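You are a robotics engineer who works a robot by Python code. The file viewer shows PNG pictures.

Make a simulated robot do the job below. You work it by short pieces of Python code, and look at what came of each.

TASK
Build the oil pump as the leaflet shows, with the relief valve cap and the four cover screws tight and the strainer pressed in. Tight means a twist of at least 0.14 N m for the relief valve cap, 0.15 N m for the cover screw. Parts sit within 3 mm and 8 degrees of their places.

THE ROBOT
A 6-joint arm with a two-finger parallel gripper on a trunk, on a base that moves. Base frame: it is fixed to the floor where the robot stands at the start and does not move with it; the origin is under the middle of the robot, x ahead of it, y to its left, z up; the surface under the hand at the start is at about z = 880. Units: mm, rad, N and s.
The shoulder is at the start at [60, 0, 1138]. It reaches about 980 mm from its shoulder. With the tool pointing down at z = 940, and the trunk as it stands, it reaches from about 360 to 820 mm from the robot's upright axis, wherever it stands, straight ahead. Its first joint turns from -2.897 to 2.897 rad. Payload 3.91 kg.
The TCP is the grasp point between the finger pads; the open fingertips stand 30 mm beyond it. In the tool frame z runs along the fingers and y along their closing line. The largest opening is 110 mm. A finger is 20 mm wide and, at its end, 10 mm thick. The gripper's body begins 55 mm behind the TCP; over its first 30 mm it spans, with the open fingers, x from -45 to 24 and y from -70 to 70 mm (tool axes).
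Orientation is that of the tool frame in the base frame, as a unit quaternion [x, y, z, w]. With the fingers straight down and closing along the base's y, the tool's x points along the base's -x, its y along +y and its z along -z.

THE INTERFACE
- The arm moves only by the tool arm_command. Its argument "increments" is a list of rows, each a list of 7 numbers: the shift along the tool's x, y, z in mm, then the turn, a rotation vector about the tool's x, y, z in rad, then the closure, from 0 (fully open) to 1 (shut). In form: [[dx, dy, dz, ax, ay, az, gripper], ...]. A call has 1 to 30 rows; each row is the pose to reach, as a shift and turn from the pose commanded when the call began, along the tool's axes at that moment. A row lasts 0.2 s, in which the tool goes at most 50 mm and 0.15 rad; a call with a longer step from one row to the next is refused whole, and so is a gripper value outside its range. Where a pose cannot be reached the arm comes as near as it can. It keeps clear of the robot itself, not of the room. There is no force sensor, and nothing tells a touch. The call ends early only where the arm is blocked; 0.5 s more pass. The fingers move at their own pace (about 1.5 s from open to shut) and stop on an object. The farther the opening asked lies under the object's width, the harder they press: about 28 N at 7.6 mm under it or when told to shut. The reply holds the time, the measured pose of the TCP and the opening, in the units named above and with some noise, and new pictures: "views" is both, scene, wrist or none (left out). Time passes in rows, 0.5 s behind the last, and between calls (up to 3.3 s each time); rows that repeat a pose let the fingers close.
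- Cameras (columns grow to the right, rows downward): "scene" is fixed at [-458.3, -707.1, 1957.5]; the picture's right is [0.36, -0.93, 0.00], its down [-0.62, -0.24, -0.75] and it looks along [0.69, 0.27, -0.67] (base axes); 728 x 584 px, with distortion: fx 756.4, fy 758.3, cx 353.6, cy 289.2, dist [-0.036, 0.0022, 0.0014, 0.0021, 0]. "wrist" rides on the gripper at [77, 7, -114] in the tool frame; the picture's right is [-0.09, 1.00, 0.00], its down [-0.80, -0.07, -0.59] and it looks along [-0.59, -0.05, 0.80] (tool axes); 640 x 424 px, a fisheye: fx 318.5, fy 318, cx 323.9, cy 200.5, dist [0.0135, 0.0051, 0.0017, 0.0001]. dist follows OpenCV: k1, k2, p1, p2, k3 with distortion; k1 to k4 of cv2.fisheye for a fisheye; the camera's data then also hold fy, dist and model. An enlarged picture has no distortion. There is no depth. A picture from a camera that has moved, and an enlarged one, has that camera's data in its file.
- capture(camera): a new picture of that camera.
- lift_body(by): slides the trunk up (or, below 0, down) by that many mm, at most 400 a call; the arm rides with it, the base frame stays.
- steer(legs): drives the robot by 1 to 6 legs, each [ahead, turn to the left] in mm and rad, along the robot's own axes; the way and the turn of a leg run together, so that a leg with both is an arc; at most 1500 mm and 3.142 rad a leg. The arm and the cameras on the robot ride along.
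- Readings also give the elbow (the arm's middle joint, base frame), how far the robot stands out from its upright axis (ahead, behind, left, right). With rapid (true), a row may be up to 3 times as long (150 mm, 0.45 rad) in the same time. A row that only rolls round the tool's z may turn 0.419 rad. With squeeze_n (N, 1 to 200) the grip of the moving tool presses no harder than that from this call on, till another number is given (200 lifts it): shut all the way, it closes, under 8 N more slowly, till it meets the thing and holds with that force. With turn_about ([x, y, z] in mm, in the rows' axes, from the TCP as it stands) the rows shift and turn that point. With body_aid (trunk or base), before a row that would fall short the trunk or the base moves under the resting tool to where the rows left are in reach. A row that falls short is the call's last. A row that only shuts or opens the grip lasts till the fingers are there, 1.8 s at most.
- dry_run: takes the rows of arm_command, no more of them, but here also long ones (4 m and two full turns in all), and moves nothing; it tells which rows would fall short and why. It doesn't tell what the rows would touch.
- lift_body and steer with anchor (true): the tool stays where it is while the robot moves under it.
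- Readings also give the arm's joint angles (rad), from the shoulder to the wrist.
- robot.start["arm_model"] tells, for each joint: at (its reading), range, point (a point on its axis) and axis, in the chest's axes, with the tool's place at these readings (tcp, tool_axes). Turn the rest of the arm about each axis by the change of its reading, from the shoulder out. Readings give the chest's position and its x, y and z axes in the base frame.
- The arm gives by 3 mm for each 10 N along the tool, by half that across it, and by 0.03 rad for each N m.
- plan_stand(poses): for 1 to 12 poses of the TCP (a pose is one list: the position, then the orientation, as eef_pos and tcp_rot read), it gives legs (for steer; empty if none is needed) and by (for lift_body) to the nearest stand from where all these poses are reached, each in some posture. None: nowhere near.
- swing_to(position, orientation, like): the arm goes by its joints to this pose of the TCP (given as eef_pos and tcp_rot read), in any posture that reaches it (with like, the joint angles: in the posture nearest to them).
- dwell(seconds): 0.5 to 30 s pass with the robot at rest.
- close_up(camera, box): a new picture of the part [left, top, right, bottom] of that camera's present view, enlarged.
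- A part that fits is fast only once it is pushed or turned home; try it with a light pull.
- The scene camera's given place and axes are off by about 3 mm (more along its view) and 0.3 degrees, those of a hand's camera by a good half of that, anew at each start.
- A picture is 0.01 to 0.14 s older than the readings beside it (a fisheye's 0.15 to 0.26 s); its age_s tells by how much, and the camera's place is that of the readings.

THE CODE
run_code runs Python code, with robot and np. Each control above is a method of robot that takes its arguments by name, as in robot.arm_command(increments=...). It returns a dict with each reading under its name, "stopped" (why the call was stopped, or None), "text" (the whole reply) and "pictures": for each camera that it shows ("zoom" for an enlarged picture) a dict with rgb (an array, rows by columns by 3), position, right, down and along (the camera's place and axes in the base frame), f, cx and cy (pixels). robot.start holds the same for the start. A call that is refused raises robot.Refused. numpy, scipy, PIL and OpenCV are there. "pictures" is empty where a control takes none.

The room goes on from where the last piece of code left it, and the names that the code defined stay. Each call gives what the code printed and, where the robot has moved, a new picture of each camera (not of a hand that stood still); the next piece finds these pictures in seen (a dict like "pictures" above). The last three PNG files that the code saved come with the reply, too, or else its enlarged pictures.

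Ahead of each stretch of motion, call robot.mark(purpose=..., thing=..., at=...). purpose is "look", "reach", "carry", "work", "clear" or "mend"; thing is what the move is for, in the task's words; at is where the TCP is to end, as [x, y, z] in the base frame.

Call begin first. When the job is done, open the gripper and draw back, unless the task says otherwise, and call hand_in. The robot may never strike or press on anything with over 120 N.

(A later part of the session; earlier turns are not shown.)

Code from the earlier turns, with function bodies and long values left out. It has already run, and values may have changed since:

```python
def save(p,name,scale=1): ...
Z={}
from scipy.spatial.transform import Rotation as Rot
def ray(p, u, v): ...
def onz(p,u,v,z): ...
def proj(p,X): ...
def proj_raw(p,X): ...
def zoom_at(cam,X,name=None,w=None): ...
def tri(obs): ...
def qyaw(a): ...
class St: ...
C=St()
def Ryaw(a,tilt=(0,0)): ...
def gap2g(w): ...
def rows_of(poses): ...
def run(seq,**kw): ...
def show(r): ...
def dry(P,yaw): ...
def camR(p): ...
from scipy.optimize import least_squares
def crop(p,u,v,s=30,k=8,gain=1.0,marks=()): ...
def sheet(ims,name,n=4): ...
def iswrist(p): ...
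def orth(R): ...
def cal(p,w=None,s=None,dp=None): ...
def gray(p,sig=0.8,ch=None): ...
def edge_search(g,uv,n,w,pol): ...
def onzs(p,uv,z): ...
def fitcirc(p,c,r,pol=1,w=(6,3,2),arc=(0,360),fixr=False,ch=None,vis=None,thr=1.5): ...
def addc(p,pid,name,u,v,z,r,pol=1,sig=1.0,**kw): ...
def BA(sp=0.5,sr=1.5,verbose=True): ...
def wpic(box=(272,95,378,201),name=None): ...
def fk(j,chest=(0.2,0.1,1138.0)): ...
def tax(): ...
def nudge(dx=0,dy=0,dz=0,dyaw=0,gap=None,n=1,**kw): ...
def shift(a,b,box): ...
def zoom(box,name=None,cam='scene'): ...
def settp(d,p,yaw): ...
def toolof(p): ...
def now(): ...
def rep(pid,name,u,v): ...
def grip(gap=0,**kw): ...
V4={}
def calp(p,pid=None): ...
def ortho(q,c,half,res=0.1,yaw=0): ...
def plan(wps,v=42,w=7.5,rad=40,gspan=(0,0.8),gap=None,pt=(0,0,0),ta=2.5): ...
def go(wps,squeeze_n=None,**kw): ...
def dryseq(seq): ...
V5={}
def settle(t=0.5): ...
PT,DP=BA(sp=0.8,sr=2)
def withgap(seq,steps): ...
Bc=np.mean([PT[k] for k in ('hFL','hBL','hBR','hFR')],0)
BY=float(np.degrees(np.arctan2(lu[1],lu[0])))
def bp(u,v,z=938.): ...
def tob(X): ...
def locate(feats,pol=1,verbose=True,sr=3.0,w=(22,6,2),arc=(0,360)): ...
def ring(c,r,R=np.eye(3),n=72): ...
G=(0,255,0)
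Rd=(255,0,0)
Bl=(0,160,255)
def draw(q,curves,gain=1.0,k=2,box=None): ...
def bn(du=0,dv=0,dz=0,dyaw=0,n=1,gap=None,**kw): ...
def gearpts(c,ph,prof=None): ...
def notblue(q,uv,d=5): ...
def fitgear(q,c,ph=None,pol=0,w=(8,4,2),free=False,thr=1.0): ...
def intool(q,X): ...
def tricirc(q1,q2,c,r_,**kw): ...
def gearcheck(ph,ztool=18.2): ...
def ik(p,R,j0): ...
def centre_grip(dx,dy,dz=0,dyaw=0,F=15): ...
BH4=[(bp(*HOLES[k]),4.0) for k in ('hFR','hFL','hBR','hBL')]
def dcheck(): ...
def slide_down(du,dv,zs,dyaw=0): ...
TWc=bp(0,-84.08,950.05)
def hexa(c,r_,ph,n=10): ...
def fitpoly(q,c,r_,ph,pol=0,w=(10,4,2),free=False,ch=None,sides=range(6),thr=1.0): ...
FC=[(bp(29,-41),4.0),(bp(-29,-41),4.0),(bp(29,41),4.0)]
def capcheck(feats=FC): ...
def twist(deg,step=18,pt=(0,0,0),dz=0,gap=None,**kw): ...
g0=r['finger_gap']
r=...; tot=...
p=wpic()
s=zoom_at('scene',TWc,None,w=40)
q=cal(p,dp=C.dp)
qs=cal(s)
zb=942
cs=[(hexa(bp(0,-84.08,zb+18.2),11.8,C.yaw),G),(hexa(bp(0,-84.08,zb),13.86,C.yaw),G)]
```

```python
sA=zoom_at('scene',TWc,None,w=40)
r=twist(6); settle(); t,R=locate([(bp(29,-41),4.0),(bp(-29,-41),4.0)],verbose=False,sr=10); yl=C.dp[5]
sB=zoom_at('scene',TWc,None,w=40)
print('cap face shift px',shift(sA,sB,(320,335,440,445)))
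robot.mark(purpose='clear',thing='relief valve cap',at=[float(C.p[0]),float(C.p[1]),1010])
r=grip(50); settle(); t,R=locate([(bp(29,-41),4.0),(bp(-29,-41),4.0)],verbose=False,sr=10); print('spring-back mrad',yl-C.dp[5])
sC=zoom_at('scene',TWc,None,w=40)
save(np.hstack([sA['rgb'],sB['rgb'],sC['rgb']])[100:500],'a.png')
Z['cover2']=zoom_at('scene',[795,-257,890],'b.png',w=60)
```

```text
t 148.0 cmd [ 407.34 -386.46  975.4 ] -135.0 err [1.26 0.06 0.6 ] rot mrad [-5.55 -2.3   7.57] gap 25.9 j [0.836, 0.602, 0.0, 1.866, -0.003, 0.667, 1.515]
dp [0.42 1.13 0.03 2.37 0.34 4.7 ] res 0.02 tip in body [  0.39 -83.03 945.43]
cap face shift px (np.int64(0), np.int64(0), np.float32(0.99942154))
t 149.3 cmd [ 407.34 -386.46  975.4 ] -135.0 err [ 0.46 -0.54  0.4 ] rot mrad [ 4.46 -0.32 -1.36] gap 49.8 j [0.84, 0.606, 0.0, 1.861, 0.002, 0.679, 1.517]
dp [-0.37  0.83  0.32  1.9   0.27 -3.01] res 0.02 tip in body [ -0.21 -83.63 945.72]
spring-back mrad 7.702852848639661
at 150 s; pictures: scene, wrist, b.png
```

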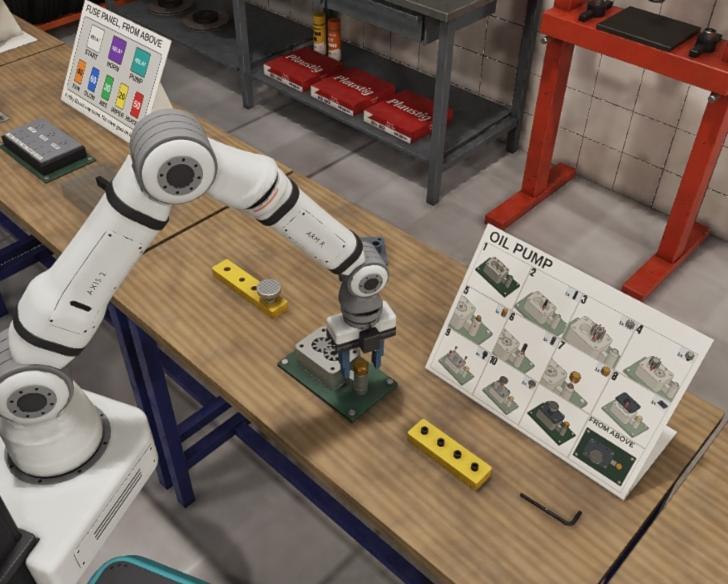

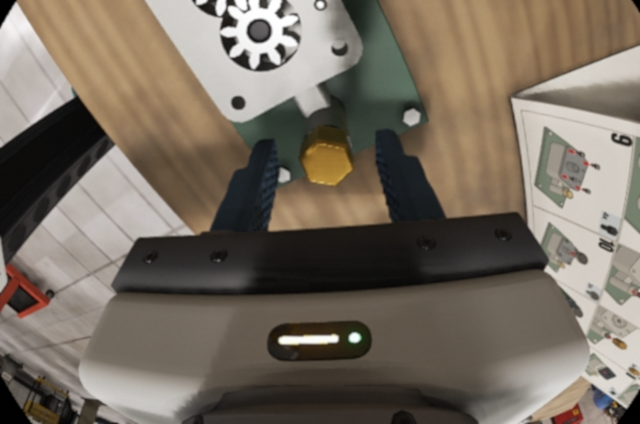

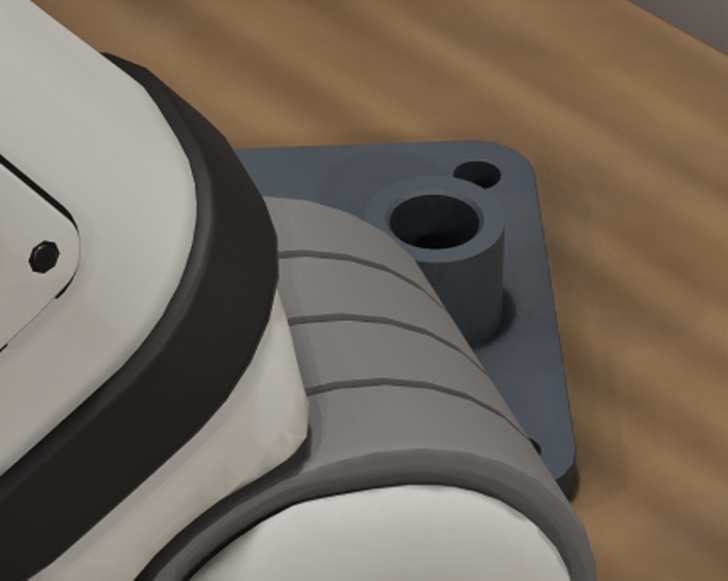

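```python
qc=cal(Z['cover']); zc=888.4; hs={}
for n,uv,r_ in (('c1',(310,349),4.4),('c2',(466,343),4.4),('c3',(447,206),4.4),('c4',(296,212),4.4),('cd1',(300,310),3.3),('cd2',(294,250),3.3)):
    c=fitcirc(qc,onz(qc,*uv,zc),r_,arc=(0,360) if n!='c3' else (-90,150)); hs[n]=c[0]; print(n,c)
Cc=np.mean([hs[k] for k in ('c1','c2','c3','c4')],0); cu=hs['c1']+hs['c4']-hs['c2']-hs['c3']; cu/=np.linalg.norm(cu); cv=np.array([-cu[1],cu[0],0])
cv2_=hs['c1']+hs['c2']-hs['c3']-hs['c4']; print(Cc,np.degrees(np.arctan2(cu[1],cu[0])),np.degrees(np.arctan2(cv2_[1],cv2_[0]))-90)
for n in hs: print(n,(hs[n]-Cc)@cu,(hs[n]-Cc)@cv)
for z in (906,907,908,909): b=fitcirc(qc,onz(qc,425,229,z),7.5); print(z,(b[0]-Cc)@cu,(b[0]-Cc)@cv,b[1])
CYAW=float(np.degrees(np.arctan2(cu[1],cu[0])))
o1=ortho(qc,Cc,60,0.2,CYAW); o2=ortho(cal(Z['body']),Bc,60,0.2,BY); save(np.hstack([o1,o2]),'a.png')
q5=calp(V5['b2'],5); qb=cal(Z['body'])
print(tob(tri([(q5,312,314),(qb,337,67)])[0]),tob(tri([(q5,113,474),(qb,418,124)])[0]))
print(dry([Cc[0],Cc[1],911.5],CYAW-90),dry([Cc[0],Cc[1],960],CYAW-90))
```

```text
c1 (array([ 745.96, -247.79,  888.4 ]), np.float64(4.377800329945372), 0.004714598563739347, 90)
c2 (array([ 770.07, -300.47,  888.4 ]), np.float64(4.363992876642684), 0.006870940000827108, 90)
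c3 (array([ 844.31, -266.31,  888.4 ]), np.float64(4.425907461463904), 0.014066040783963896, 82)
c4 (array([ 820.24, -213.61,  888.4 ]), np.float64(4.378681669092814), 0.0015316828652007786, 90)
cd1 (array([ 765.93, -236.39,  888.4 ]), np.float64(3.2978570643507057), 0.008716765887040179, 90)
cd2 (array([ 798.6 , -221.38,  888.4 ]), np.float64(3.299362230130997), 0.0019356119536235727, 90)
[ 795.14 -257.04  888.4 ] 114.57220285084948 -245.28600455259877
c1 28.865625948339126 40.88468170653499
c2 -29.067921516935233 40.85906877636484
c3 -28.86685646549674 -40.85906877636491
c4 29.06915203409288 -40.88468170653506
cd1 30.92906287694954 17.980577932712226
cd2 30.99357183408909 -17.974351880176005
906 -17.473348212981247 -4.921234304194028 8.198983376097612
907 -17.34875587687726 -3.6582521791598186 8.189918876118712
908 -17.222046073032807 -2.3987986026587462 8.183518509998596
909 -17.10250998780925 -1.1334792203407336 8.177989113523493
[ 30.84  17.8  944.24] [ 30.75 -18.09 944.24]
would fall short: row 1 (row 1: the arm is stretched; short by 6.0 mm and 0.035 rad; no clear posture reaches the last pose from here; it does with the base 100.0 mm ahead and 0.0 to the left; it does with the tool turned by [-0.471, -0.209, 0.0] rad about the base axes; with body_aid the robot looks for a place from which the rows are in reach) would fall short: row 1 (row 1: the arm is stretched; short by 6.0 mm and 0.035 rad; no clear posture reaches the last pose from here; it does with the base 100.0 mm ahead and 0.0 to the left; it does with the tool turned by [-0.471, -0.209, 0.0] rad about the base axes; with body_aid the robot looks for a place from which the rows are in reach)
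at 150 s; pictures: scene, wrist, a.png
```

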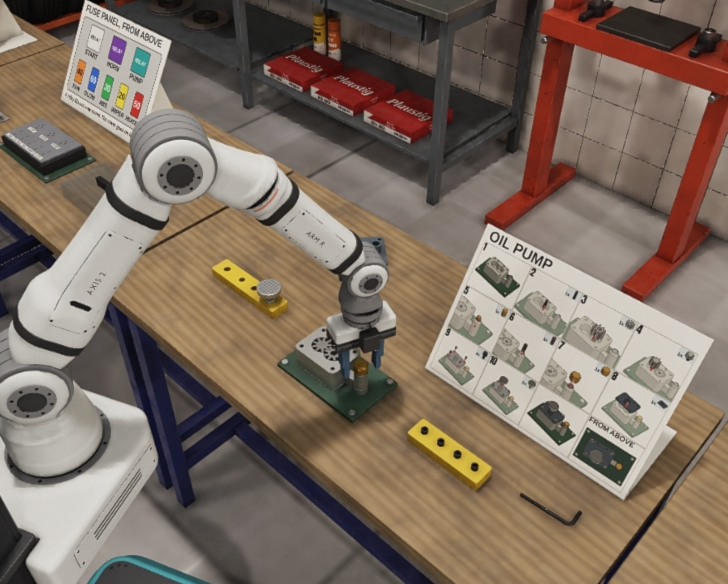

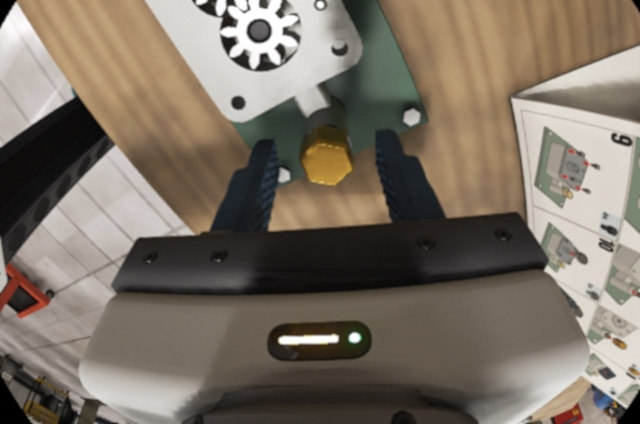

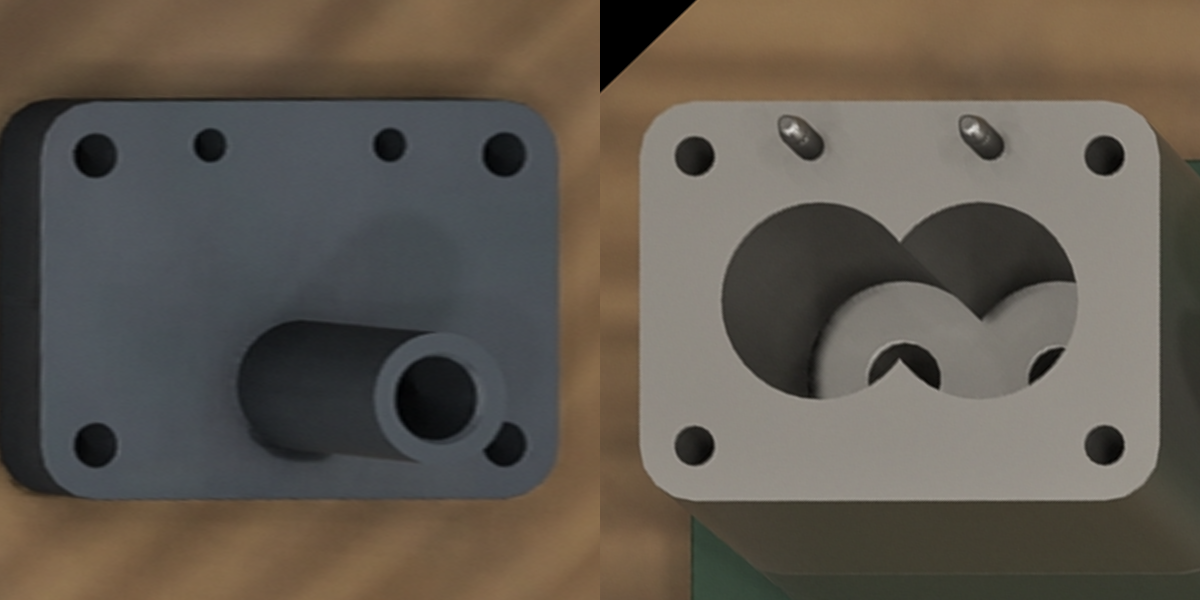

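```python
CYAW=114.66; yv=CYAW-90
robot.mark(purpose='reach',thing='cover',at=[float(Cc[0]),float(Cc[1]),912])
p0=C.p.copy()
seq=plan([(p0[0],p0[1],1025,C.yaw+3),(Cc[0]-60,Cc[1],1000,yv)],rad=25,v=40,w=8.3)
print(len(seq),dryseq(seq))
r=run(withgap(seq,{4:96}))
def chest(r):
    M=np.array(r['chest axes']).T; return np.array(r['chest position']),np.degrees(np.arctan2(M[1,0],M[0,0]))
c0=chest(r); e0=np.array(r['eef_pos'])
r=robot.steer(legs=[[60,0]]); print(r['text']); c1=chest(r); print(c0,c1,np.array(r['eef_pos'])-e0)
```

```text
23 every row is in reach
t 154.9 cmd [ 735.14 -257.04 1000.  ] 24.66 err [-1.04 -0.16 -0.3 ] rot mrad [-0.43  1.95  5.2 ] gap 96.2 j [0.363, 1.042, 0.0, 0.911, -0.002, 1.192, -0.794]
t: 156.3
eef_pos: [795.4, -256.0, 999.6]
tcp_rot: [-0.213, 0.977, -0.001, -0.001]
finger_gap: 96.2
joint angles: [0.363, 1.042, 0.0, 0.911, 0.0, 1.19, -0.794]
elbow: [458.8, -127.7, 1308.9]
trunk travel left (down, up): [-563.0, 47.0]
robot x, y, heading: [61.8, 4.4, -0.001]
stands out: [786.0, 260.0, 263.0, 318.0]
chest position: [60.5, -0.5, 1138.6]
chest axes: [[1.0, 0.0, -0.0008], [0.0, 1.0, 0.0], [0.0008, 0.0, 1.0]]
(array([   1.2,   -1.4, 1138.1]), np.float64(0.0)) (array([  60.5,   -0.5, 1138.6]), np.float64(0.0)) [61.3  1.2 -0.1]
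at 156 s; pictures: scene, wrist
```

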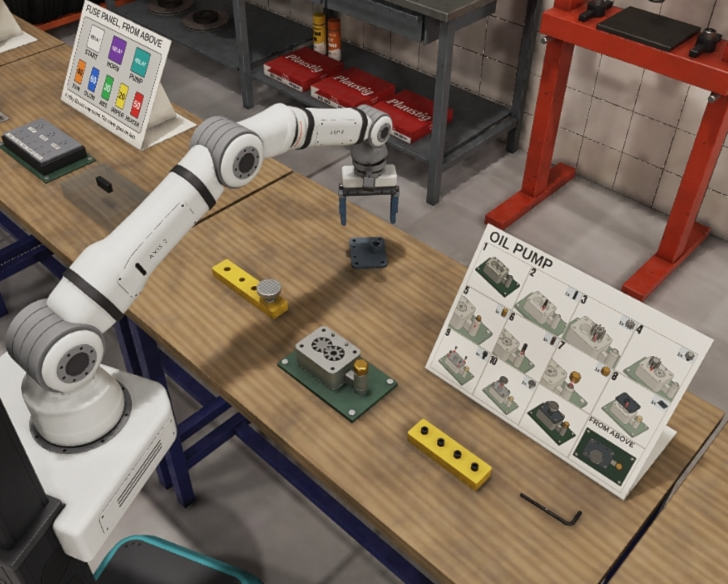

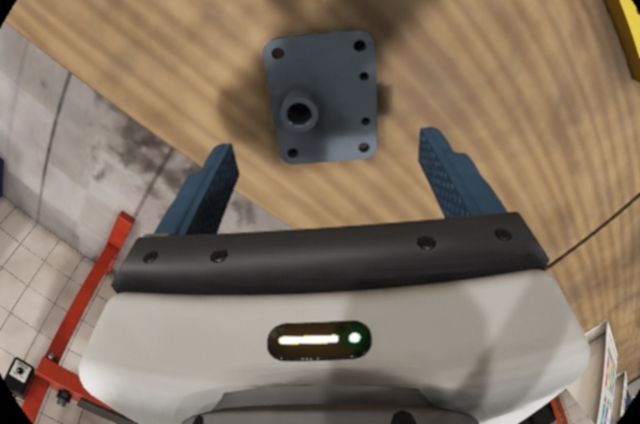

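```python
C.p=C.p+np.array([59.8,0.7,0.0]); settle()
cu=np.array([np.cos(np.radians(CYAW)),np.sin(np.radians(CYAW)),0]); cv=np.array([-cu[1],cu[0],0])
CH=[(-29,41),(29,41),(29,-41),(-29,-41)]
def cfeat(c,u_,v_): return [(c+a*u_+b*v_,4.4) for a,b in CH]+[(c+31*u_+b*v_,3.3) for b in (18,-18)]
t,R=locate(cfeat(Cc,cu,cv),w=(14,5,2)); print(t-Cc)
s=zoom_at('scene',[795,-257,890],None,w=50); qs=cal(s)
print(fitcirc(qs,Cc+29*cu+41*cv,4.4))
cs=[(np.linspace(Cc+52*cv-25*cu,Cc+52*cv+25*cu,30)+[0,0,dz],col) for dz,col in ((0,G),(-8,Rd),(-9,Bl))]
save(draw(qs,cs,1.6,2),'a.png')
```

```text
[1.51 0.73 0.  ] 4.47 0.032 90 
   [1.68 0.71 0.  ] 4.41 0.031 90 
   [1.65 0.61 0.  ] 4.48 0.007 90 
   [1.59 0.64 0.  ] 4.41 0.035 90 
   [1.67 0.64 0.  ] 3.33 0.031 90 
   [1.65 0.55 0.  ] 3.32 0.036 90 
dp [-1.6  -0.01  0.4  -0.11  2.25  0.93] res 0.28 tip in body [306.01 185.   970.4 ]
[ -1.8    0.69 112.  ]
(array([ 745.8 , -248.03,  888.4 ]), np.float64(4.386832331374478), 0.041378566532497274, 90)
at 157 s; pictures: scene, wrist, a.png
```

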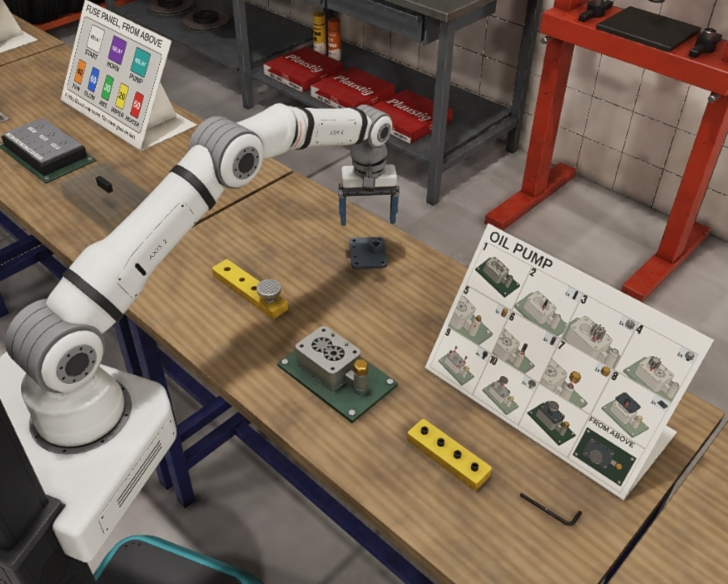

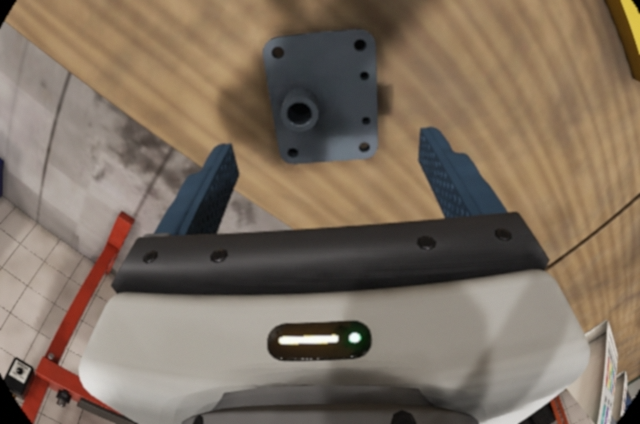

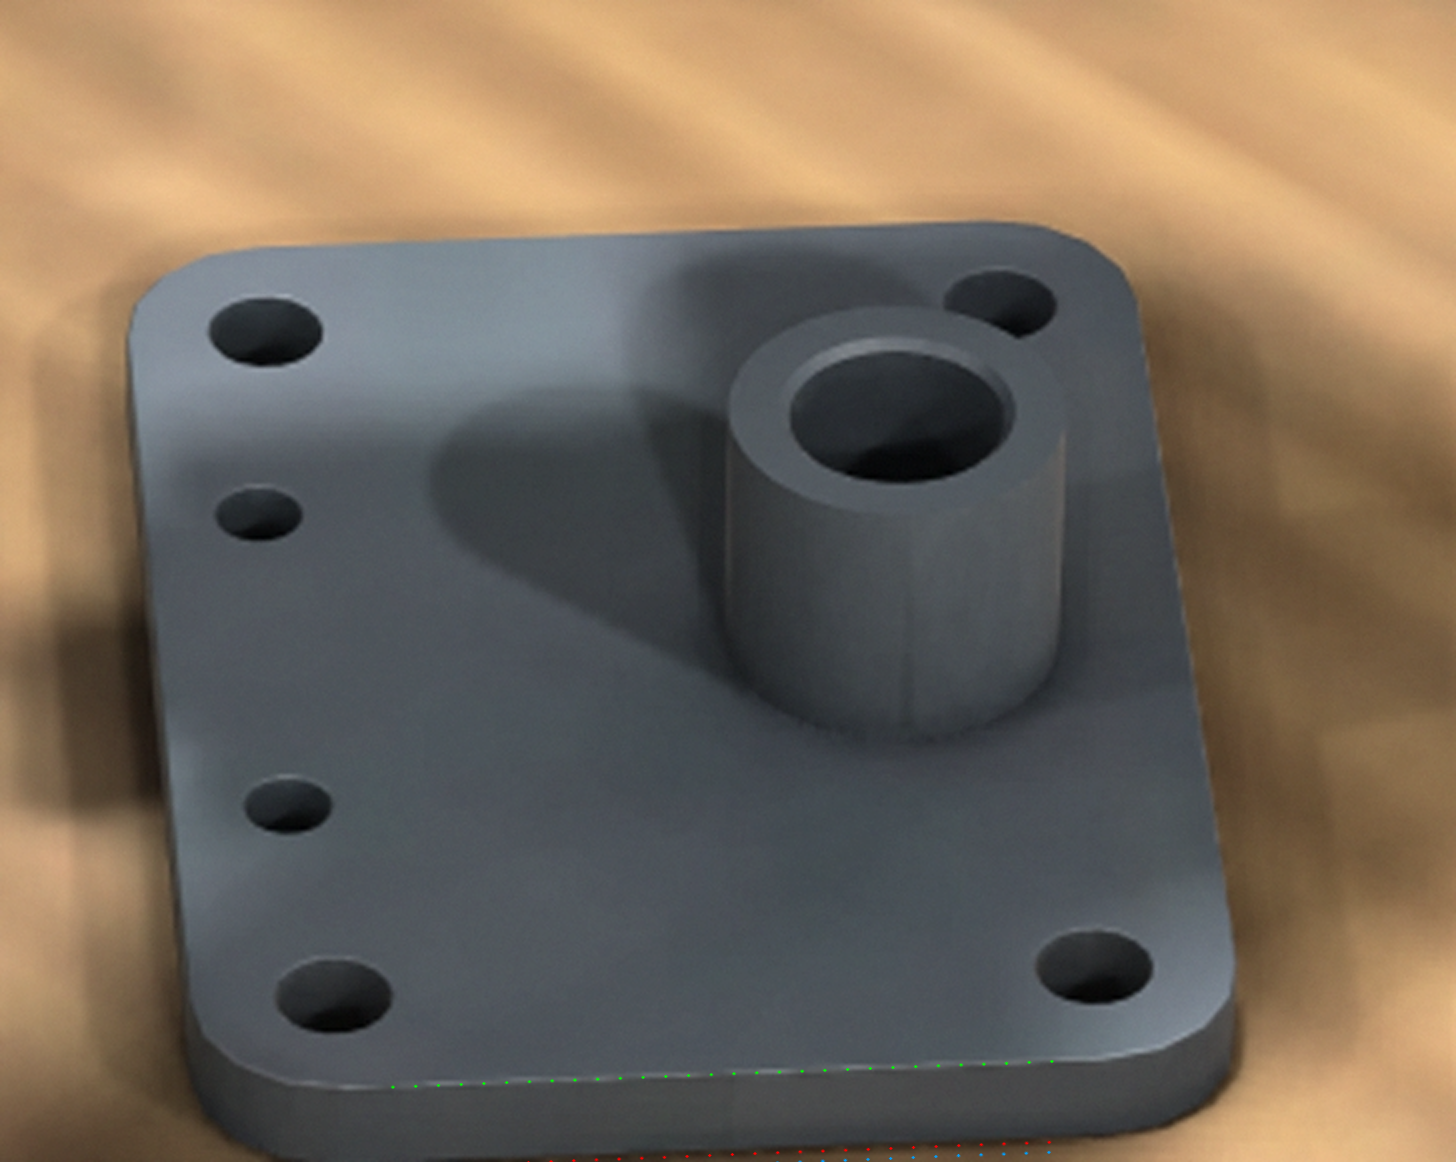

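```python
tg=Cc+np.array([1.0,-0.3,0]); 
r=go([(tg[0],tg[1],950,yv),(tg[0],tg[1],911.6,yv)],v=26,rad=10); settle()
t,R=locate(cfeat(Cc,cu,cv)[:2]+cfeat(Cc,cu,cv)[4:],w=(22,5,2),verbose=False); print(R.T@(Cc-t),t[2]-30)
```

```text
t 158.3 cmd [ 796.14 -257.34  911.6 ] 24.66 err [ 1.46 -0.86 -0.9 ] rot mrad [-2.38  1.53 -1.09] gap 96.2 j [0.365, 1.162, 0.0, 0.915, 0.0, 1.066, -0.796]
dp [-1.38 -0.46 -0.16  0.01  0.15  2.31] res 0.33 tip in body [307.93 184.24 881.44]
[-0.67  0.53 23.04] 881.4413887381498
at 159 s; pictures: scene, wrist, 481_zoom.png, 482_zoom.png, 483_zoom.png
```

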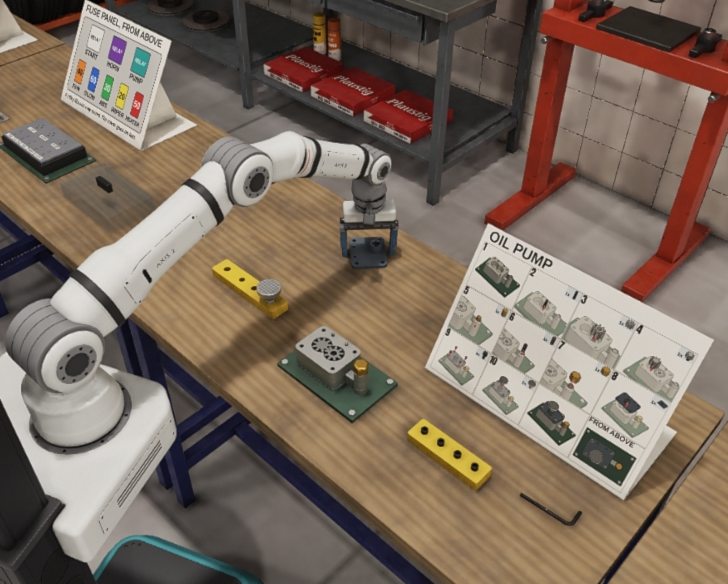

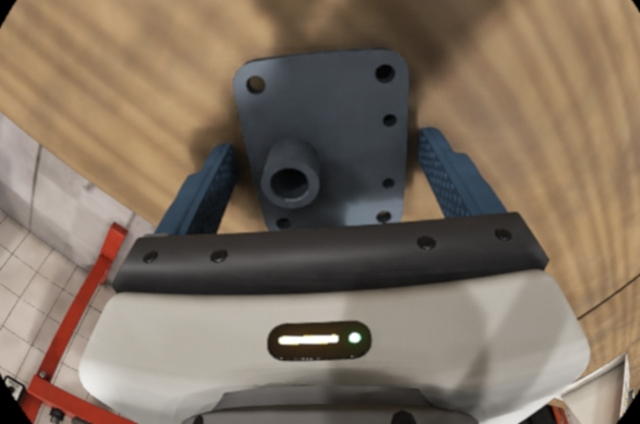

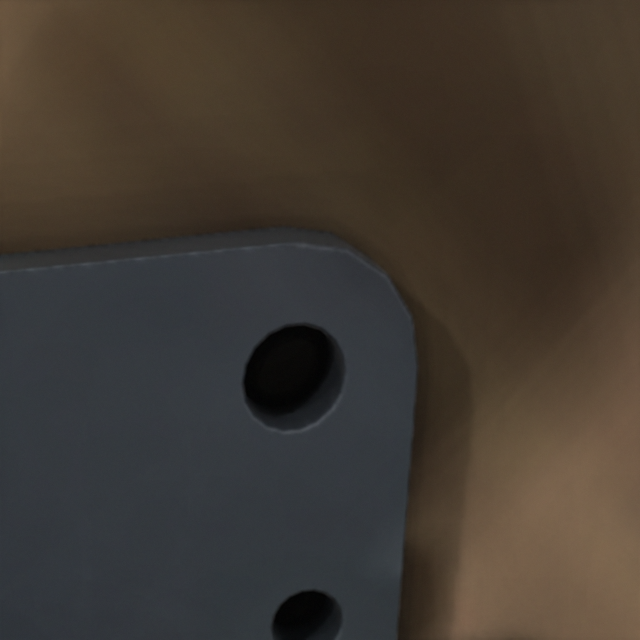

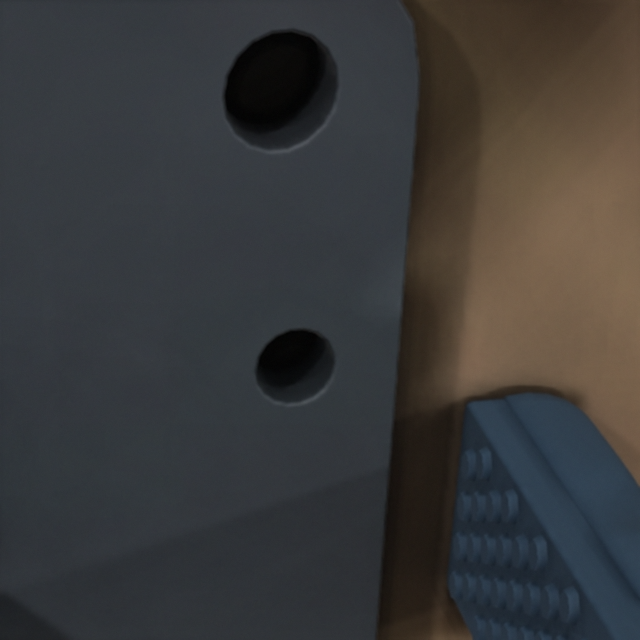

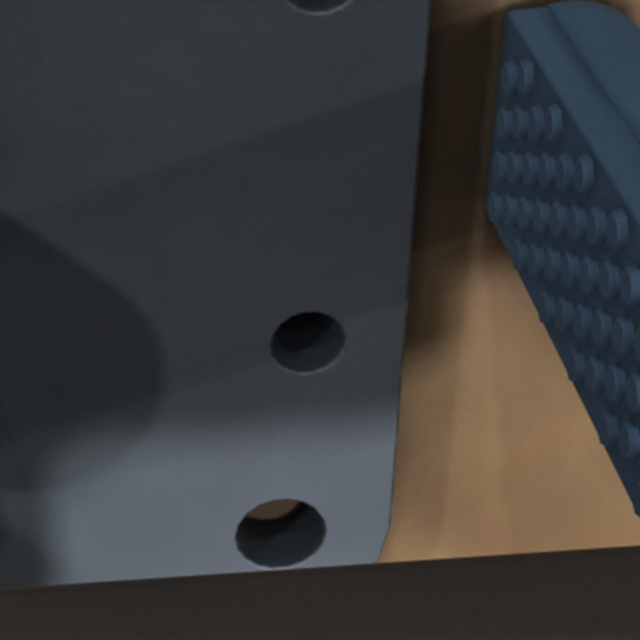

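```python
CL=[((-29,41),4.4),((29,41),4.4),((31,18),3.3),((31,-18),3.3),((29,-41),4.4),((-29,-41),4.4)]
def coverpose(x0=None):
    """cover (top face middle) in the tool frame: x0 = shift and turn (mrad)"""
    raw=robot.capture(camera='wrist')['pictures']['wrist']; raw['tp']=(C.p.copy(),C.R.as_matrix()); rc=cal(raw)
    B0=np.array([[0,1,0],[1,0,0],[0,0,-1.]]).T  # cover u,v,up in tool axes
    x=np.array([-0.6,0,23,0,0,0.]) if x0 is None else x0.copy(); ob=[]
    def pos(x,l): return x[:3]+Rot.from_rotvec(x[3:]*1e-3).apply(B0@np.array([l[0],l[1],0.]))
    for l,r_ in CL:
        c=C.p+C.R.apply(pos(x,l)); u,v=proj_raw(rc,c); p=zoom([u-53,max(v-53,0),u+53,max(v-53,0)+106],None,'wrist'); q=cal(p)
        cc,rr,e,n=fitcirc(q,c,r_,pol=0,w=(12,4,2),thr=0.6)
        if e<0.07 and abs(rr-r_)<0.25 and n>40: ob.append((q,proj(q,cc),l))
        else: print('  bad',l,round(rr,2),round(e,3),n)
    f=lambda x:np.concatenate([(proj(q,C.p+C.R.apply(pos(x,l)))-uv)/0.5 for q,uv,l in ob]+[x[3:]/30])
    o=least_squares(f,x); print('cover in tool',o.x,'res',np.abs(o.fun[:-3]).max()*0.5); return o.x
r=centre_grip(0,0,-0.4,F=20)
assert 78<r['finger_gap']<81
robot.mark(purpose='carry',thing='cover',at=[float(Bc[0]),float(Bc[1]),969])
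r=nudge(0,0,12,n=3); settle(); x1=coverpose(); print(settle(1.0)['finger_gap']); x2=coverpose(x1)
s=zoom_at('scene',[795,-257,900],'a.png',w=70)
```

```text
t 160.5 cmd [ 796.14 -257.34  911.2 ] 24.66 err [ 1.26 -0.66 -0.1 ] rot mrad [1.53 2.38 2.82] gap 79.7 j [0.365, 1.164, 0.0, 0.913, 0.0, 1.068, -0.798]
t 161.5 cmd [ 796.14 -257.34  923.2 ] 24.66 err [ 0.56 -0.26 -1.4 ] rot mrad [1.53 2.38 2.82] gap 79.7 j [0.363, 1.145, 0.0, 0.916, 0.0, 1.082, -0.796]
cover in tool [-1.19 -0.   23.52  3.96 -4.29  1.9 ] res 0.395732530260716
79.7
cover in tool [-1.2  -0.   23.51  4.12 -3.94  1.98] res 0.41438535804445564
at 163 s; pictures: scene, wrist, a.png
```

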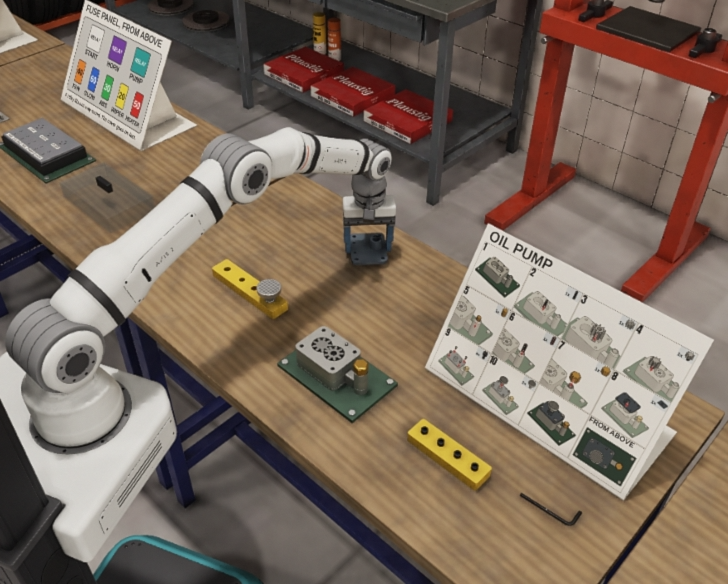

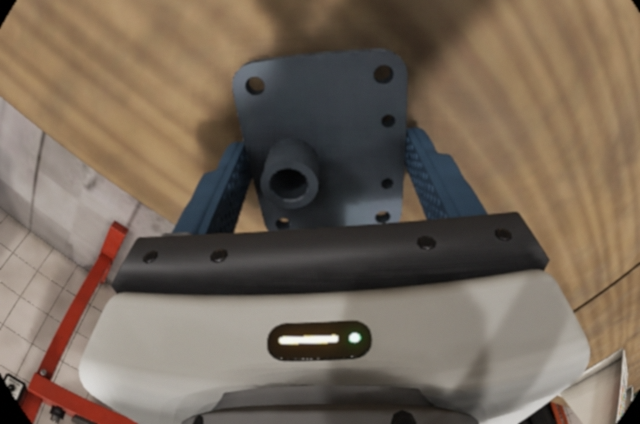

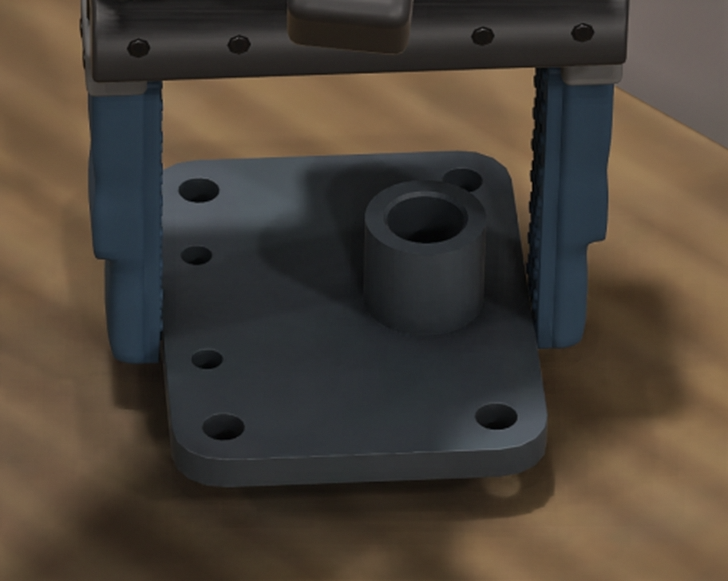

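```python
yp=BY-90+0.11; tg=Bc-Ryaw(yp).apply([x2[0],x2[1],0]); p0=C.p.copy()
seq=plan([(p0[0]-25,p0[1],1000,C.yaw-8),(tg[0],tg[1],1010,yp),(tg[0],tg[1],978.5,yp)],rad=28,v=32,w=7.5)
print(len(seq),dryseq(seq))
r=run(seq); print(settle()['finger_gap']); x3=coverpose(x2)
qb=cal(Z['body']); BOLT={}
for n in ('boltFL','boltFR','boltBR'):
    best=min((fitpoly(qb,[*PT[n][:2],893.7],6.0,ph,pol=-1,w=(3,2),free=True) for ph in range(0,60,10)),key=lambda h:h[3]-0.002*h[4]); BOLT[n]=best; print(n,tob(best[0]),best[1:])
pa=zoom_at('wrist',PT['boltFL'],None); pb=zoom_at('wrist',PT['boltBL'],None)
s=zoom_at('scene',Bc+[0,0,10],'b.png',w=70)
save(np.hstack([pa['rgb'],pb['rgb']]),'c.png')
```

```text
23 every row is in reach
t 167.9 cmd [ 439.98 -307.44  978.5 ] -112.65 err [ 0.22  0.24 -0.3 ] rot mrad [-3.33  4.99  3.94] gap 79.7 j [0.763, 0.473, 0.0, 2.11, -0.012, 0.559, 1.21]
79.7
cover in tool [-1.3  -0.04 23.57  2.99 -4.68  1.97] res 0.5199529720200076
boltFL [-51.25  67.02 893.7 ] (np.float64(6.459639730446598), np.float64(37.215702011841444), 0.049, 72)
boltFR [ -51.07 -110.95  893.7 ] (np.float64(6.398269412110801), np.float64(37.13057637160051), 0.029, 72)
boltBR [  50.83 -110.91  893.7 ] (np.float64(6.457476994603781), np.float64(37.220744435083986), 0.042, 72)
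at 168 s; pictures: scene, wrist, b.png, c.png
```

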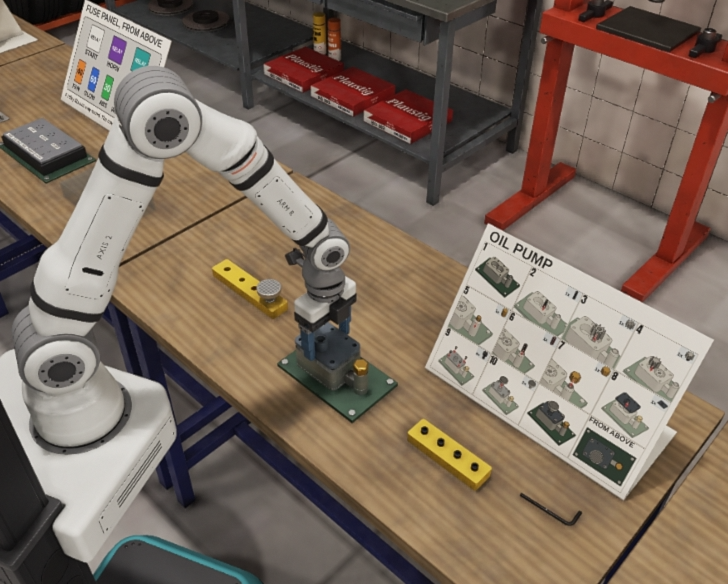

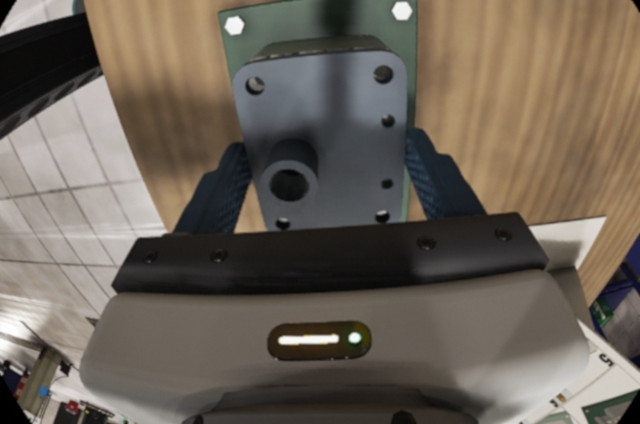

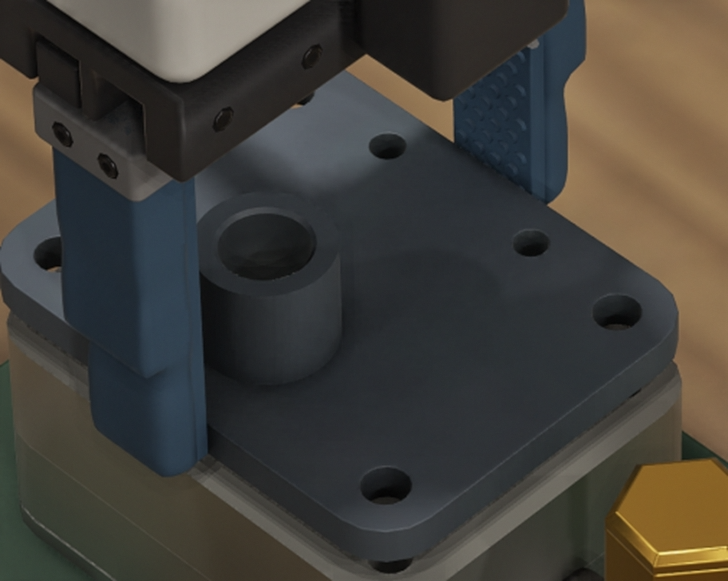

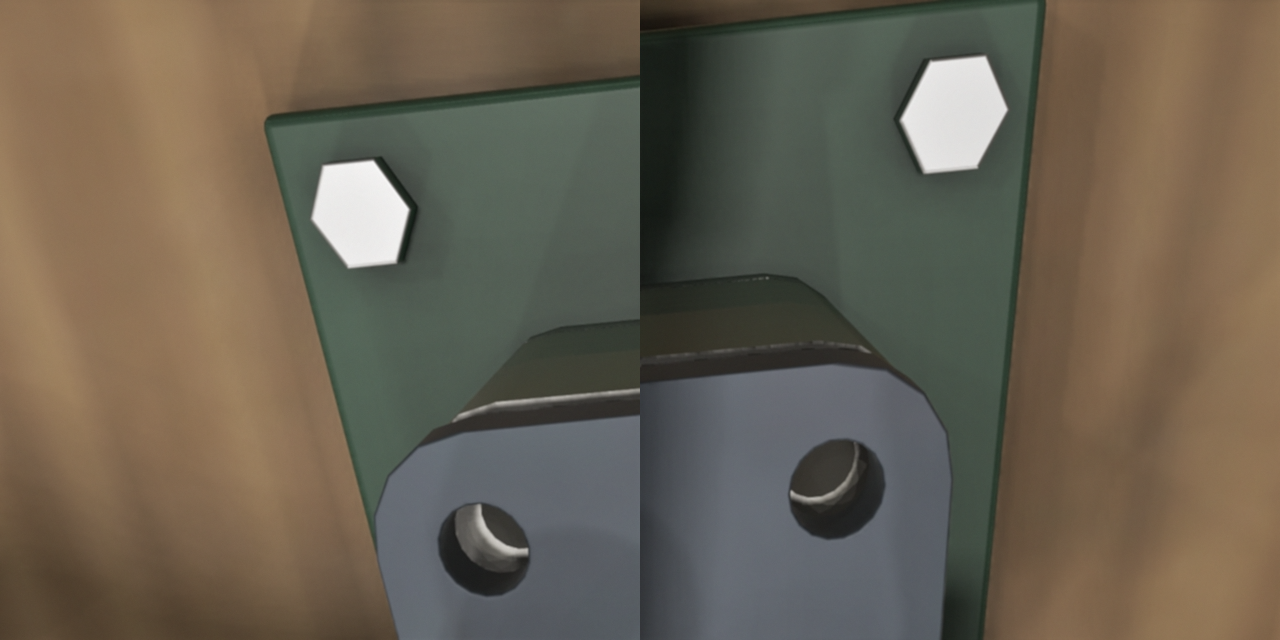

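```python
ZB=893.7
B0=np.array([[0,1,0],[1,0,0],[0,0,-1.]]).T
def covloc(x,l,dz=0): return x[:3]+Rot.from_rotvec(x[3:]*1e-3).apply(B0@np.array([l[0],l[1],dz]))
def covercheck(x):
    ob=[]
    for l in ((-51,67),(51,67)):
        X=bp(*l,ZB); p=zoom_at('wrist',X,None); q=cal(p); h=fitpoly(q,X,6.45,37.2,pol=-1,w=(20,6,2),free=True); ob.append((p,proj(q,h[0]),X))
        if h[3]>0.06: print('bolt?',h)
    s=zoom_at('scene',Bc+[0,0,10],None,w=70); qs=cal(s); os_=[]
    for l,r_ in CL[2:]:
        c=C.p+C.R.apply(covloc(x,l)); cc,rr,e,n=fitcirc(qs,c,r_,pol=0,w=(8,3,2),thr=0.6)
        if e<0.07 and abs(rr-r_)<0.25 and n>40: os_.append((proj(qs,cc),l))
        else: print('  bad',l,round(rr,2),round(e,3),n)
    def W(dp,l,dz=0): return C.p+dp[:3]+Rot.from_rotvec(dp[3:]*1e-3).apply(C.R.apply(covloc(x,l,dz)))
    f=lambda dp:np.concatenate([(proj(cal(p,dp=dp),X)-uv)/1.0 for p,uv,X in ob]+[(proj(qs,W(dp,l))-uv)/0.5 for uv,l in os_]+[dp[:3]/1.5,dp[3:]/4])
    o=least_squares(f,np.zeros(6)); C.dp=o.x; print('dp',o.x,'res',np.abs(o.fun[:-6]).max())
    for l in ((31,18),(31,-18),(-29,41),(-29,-41)): print('  ',l,tob(W(o.x,l,-8))-[*l,938])
    return s
s=covercheck(x3); save(s,'a.png')
```

```text
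dp [ 0.15  0.94 -0.02 -3.25  1.98  5.12] res 1.5786873650185953
   (31, 18) [-0.39  0.82  8.66]
   (31, -18) [-0.2   0.82  8.96]
   (-29, 41) [-0.5   0.52  8.68]
   (-29, -41) [-0.08  0.52  9.37]
at 168 s; pictures: a.png
```

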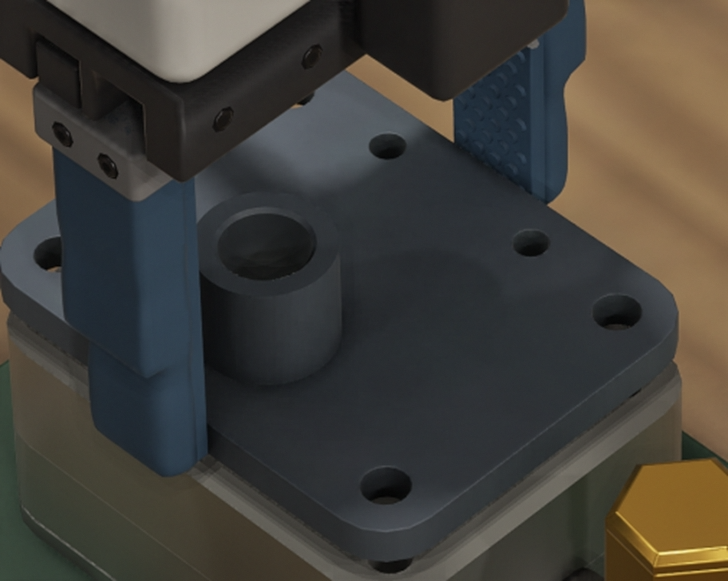

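```python
r=slide_down(0.25,-0.6,(0.3,1.5,3,4.5,5.5),dyaw=-0.25); settle(); x4=coverpose(x3); s=covercheck(x4); save(s,'a.png')
```

```text
t 169.9 cmd [ 439.98 -308.09  973.  ] -112.9 err [-0.18 -0.61  1.3 ] rot mrad [-0.56 -2.77  1.09] gap 79.7 j [0.77, 0.483, 0.0, 2.114, 0.003, 0.541, 1.197]
cover in tool [-1.3  -0.03 23.54  2.89 -4.76  1.94] res 0.41853604735331373
dp [ 0.04  0.13  0.07  0.76 -5.4   1.91] res 1.4285659934263322
   (31, 18) [ 0.37 -0.59  3.54]
   (31, -18) [ 0.28 -0.59  3.61]
   (-29, 41) [ 0.43 -0.44  3.39]
   (-29, -41) [ 0.22 -0.44  3.55]
at 170 s; pictures: scene, wrist, a.png
```

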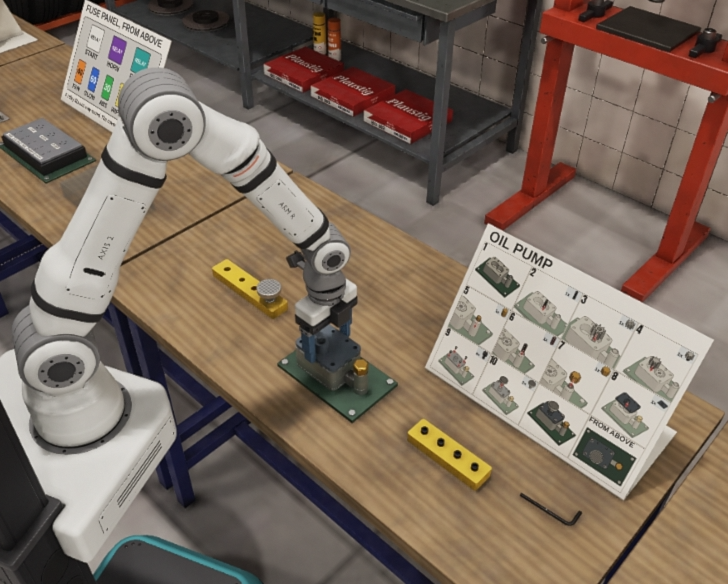

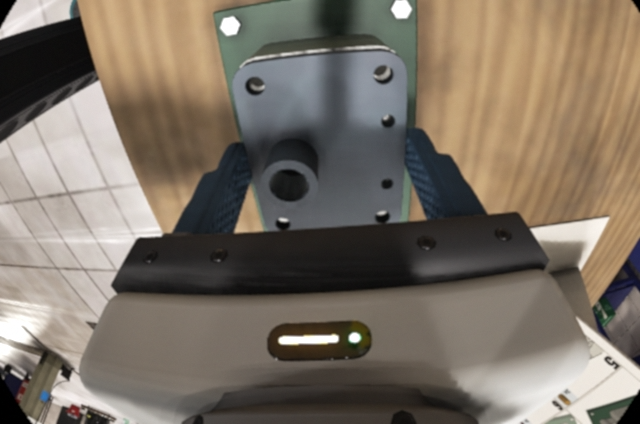

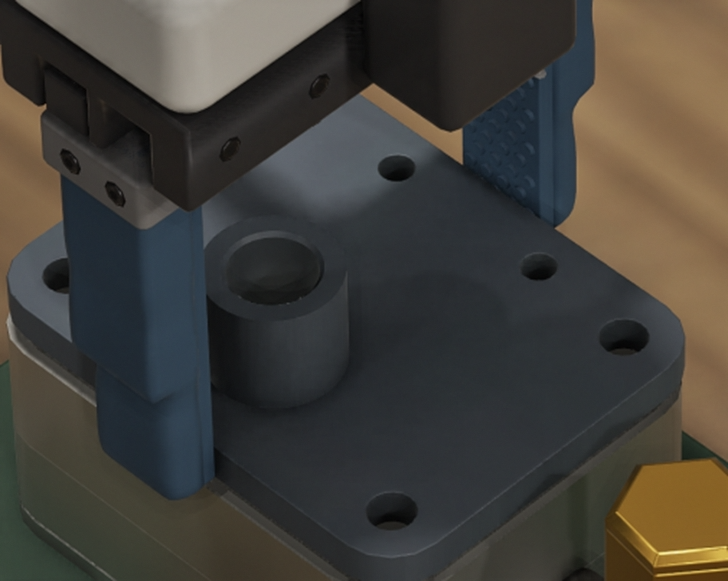

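```python
r=slide_down(-0.15,0.12,(0.6,1.8,3.0,4.0)); settle(); x4=coverpose(x4); s=covercheck(x4); save(s,'a.png')
```

```text
t 171.4 cmd [ 439.89 -307.92  969.  ] -112.9 err [ 0.01 -0.18  0.6 ] rot mrad [-2.23 -3.88  1.09] gap 79.7 j [0.77, 0.49, 0.0, 2.117, 0.005, 0.531, 1.194]
cover in tool [-1.3  -0.04 23.54  2.11 -5.29  1.95] res 1.019052578356991
dp [-0.27  0.37  0.36  0.3  -6.38  2.65] res 1.2795948437919833
   (31, 18) [-0.13 -0.36 -0.11]
   (31, -18) [-0.19 -0.36 -0.02]
   (-29, 41) [-0.09 -0.26 -0.38]
   (-29, -41) [-0.23 -0.26 -0.18]
at 172 s; pictures: scene, wrist, a.png
```

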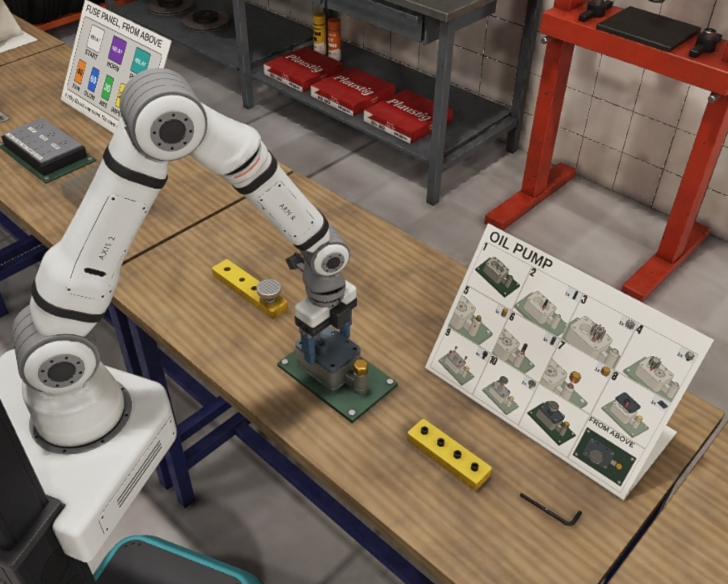

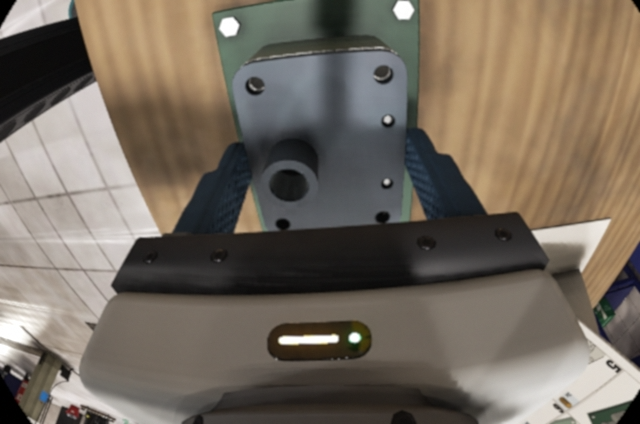

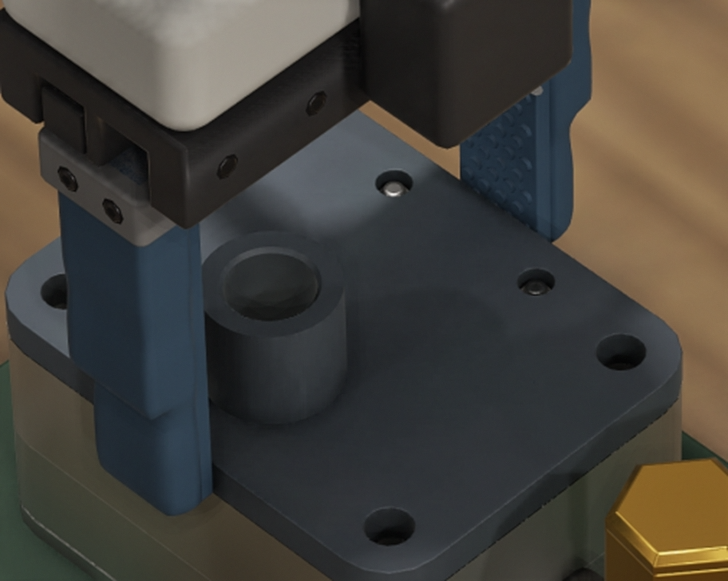

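```python
robot.mark(purpose='clear',thing='cover',at=[float(C.p[0]),float(C.p[1]),1015])
r=grip(96)
Z['scr2']=zoom([390,405,511,502]); qs=cal(Z['scr2']); qw=calp(V4['scr'],4)
SCR=[]
for a,b in zip([(207,143),(305,213),(405,285),(508,360)],[(493,349),(374,358),(256,369),(138,380)]):
    X,res=tri([(qs,*a),(qw,*b)]); print(X,res,tob(X)); SCR.append(X)
print(tri([(qs,200,83),(qw,619,400)]),tri([(qs,514,467),(qw,42,305)]))
z1=zoom_at('scene',SCR[0],None,w=24); q1=cal(z1)
save(draw(q1,[(ring(SCR[0],6.5),G),(ring(SCR[0]-[0,0,8],6.5),Rd)],1.8,1),'a.png')
```

```text
t 172.7 cmd [ 439.89 -307.92  969.  ] -112.9 err [ 0.31 -0.18  0.4 ] rot mrad [-3.88  2.23  1.09] gap 95.9 j [0.764, 0.492, 0.0, 2.114, -0.01, 0.536, 1.211]
[ 347.97 -525.93  910.07] [0.15 0.15] [  -0.3  -235.88  910.07]
[ 334.22 -559.06  909.71] [0.47 0.47] [  -0.16 -271.75  909.71]
[ 320.5  -592.18  909.79] [0.39 0.39] [   0.01 -307.6   909.79]
[ 306.51 -625.45  910.04] [0.19 0.19] [  -0.02 -343.69  910.04]
(array([ 375.  , -516.34,  902.04]), array([0.37, 0.37])) (array([ 279.78, -635.11,  901.38]), array([0.09, 0.09]))
at 173 s; pictures: scene, wrist, a.png
```

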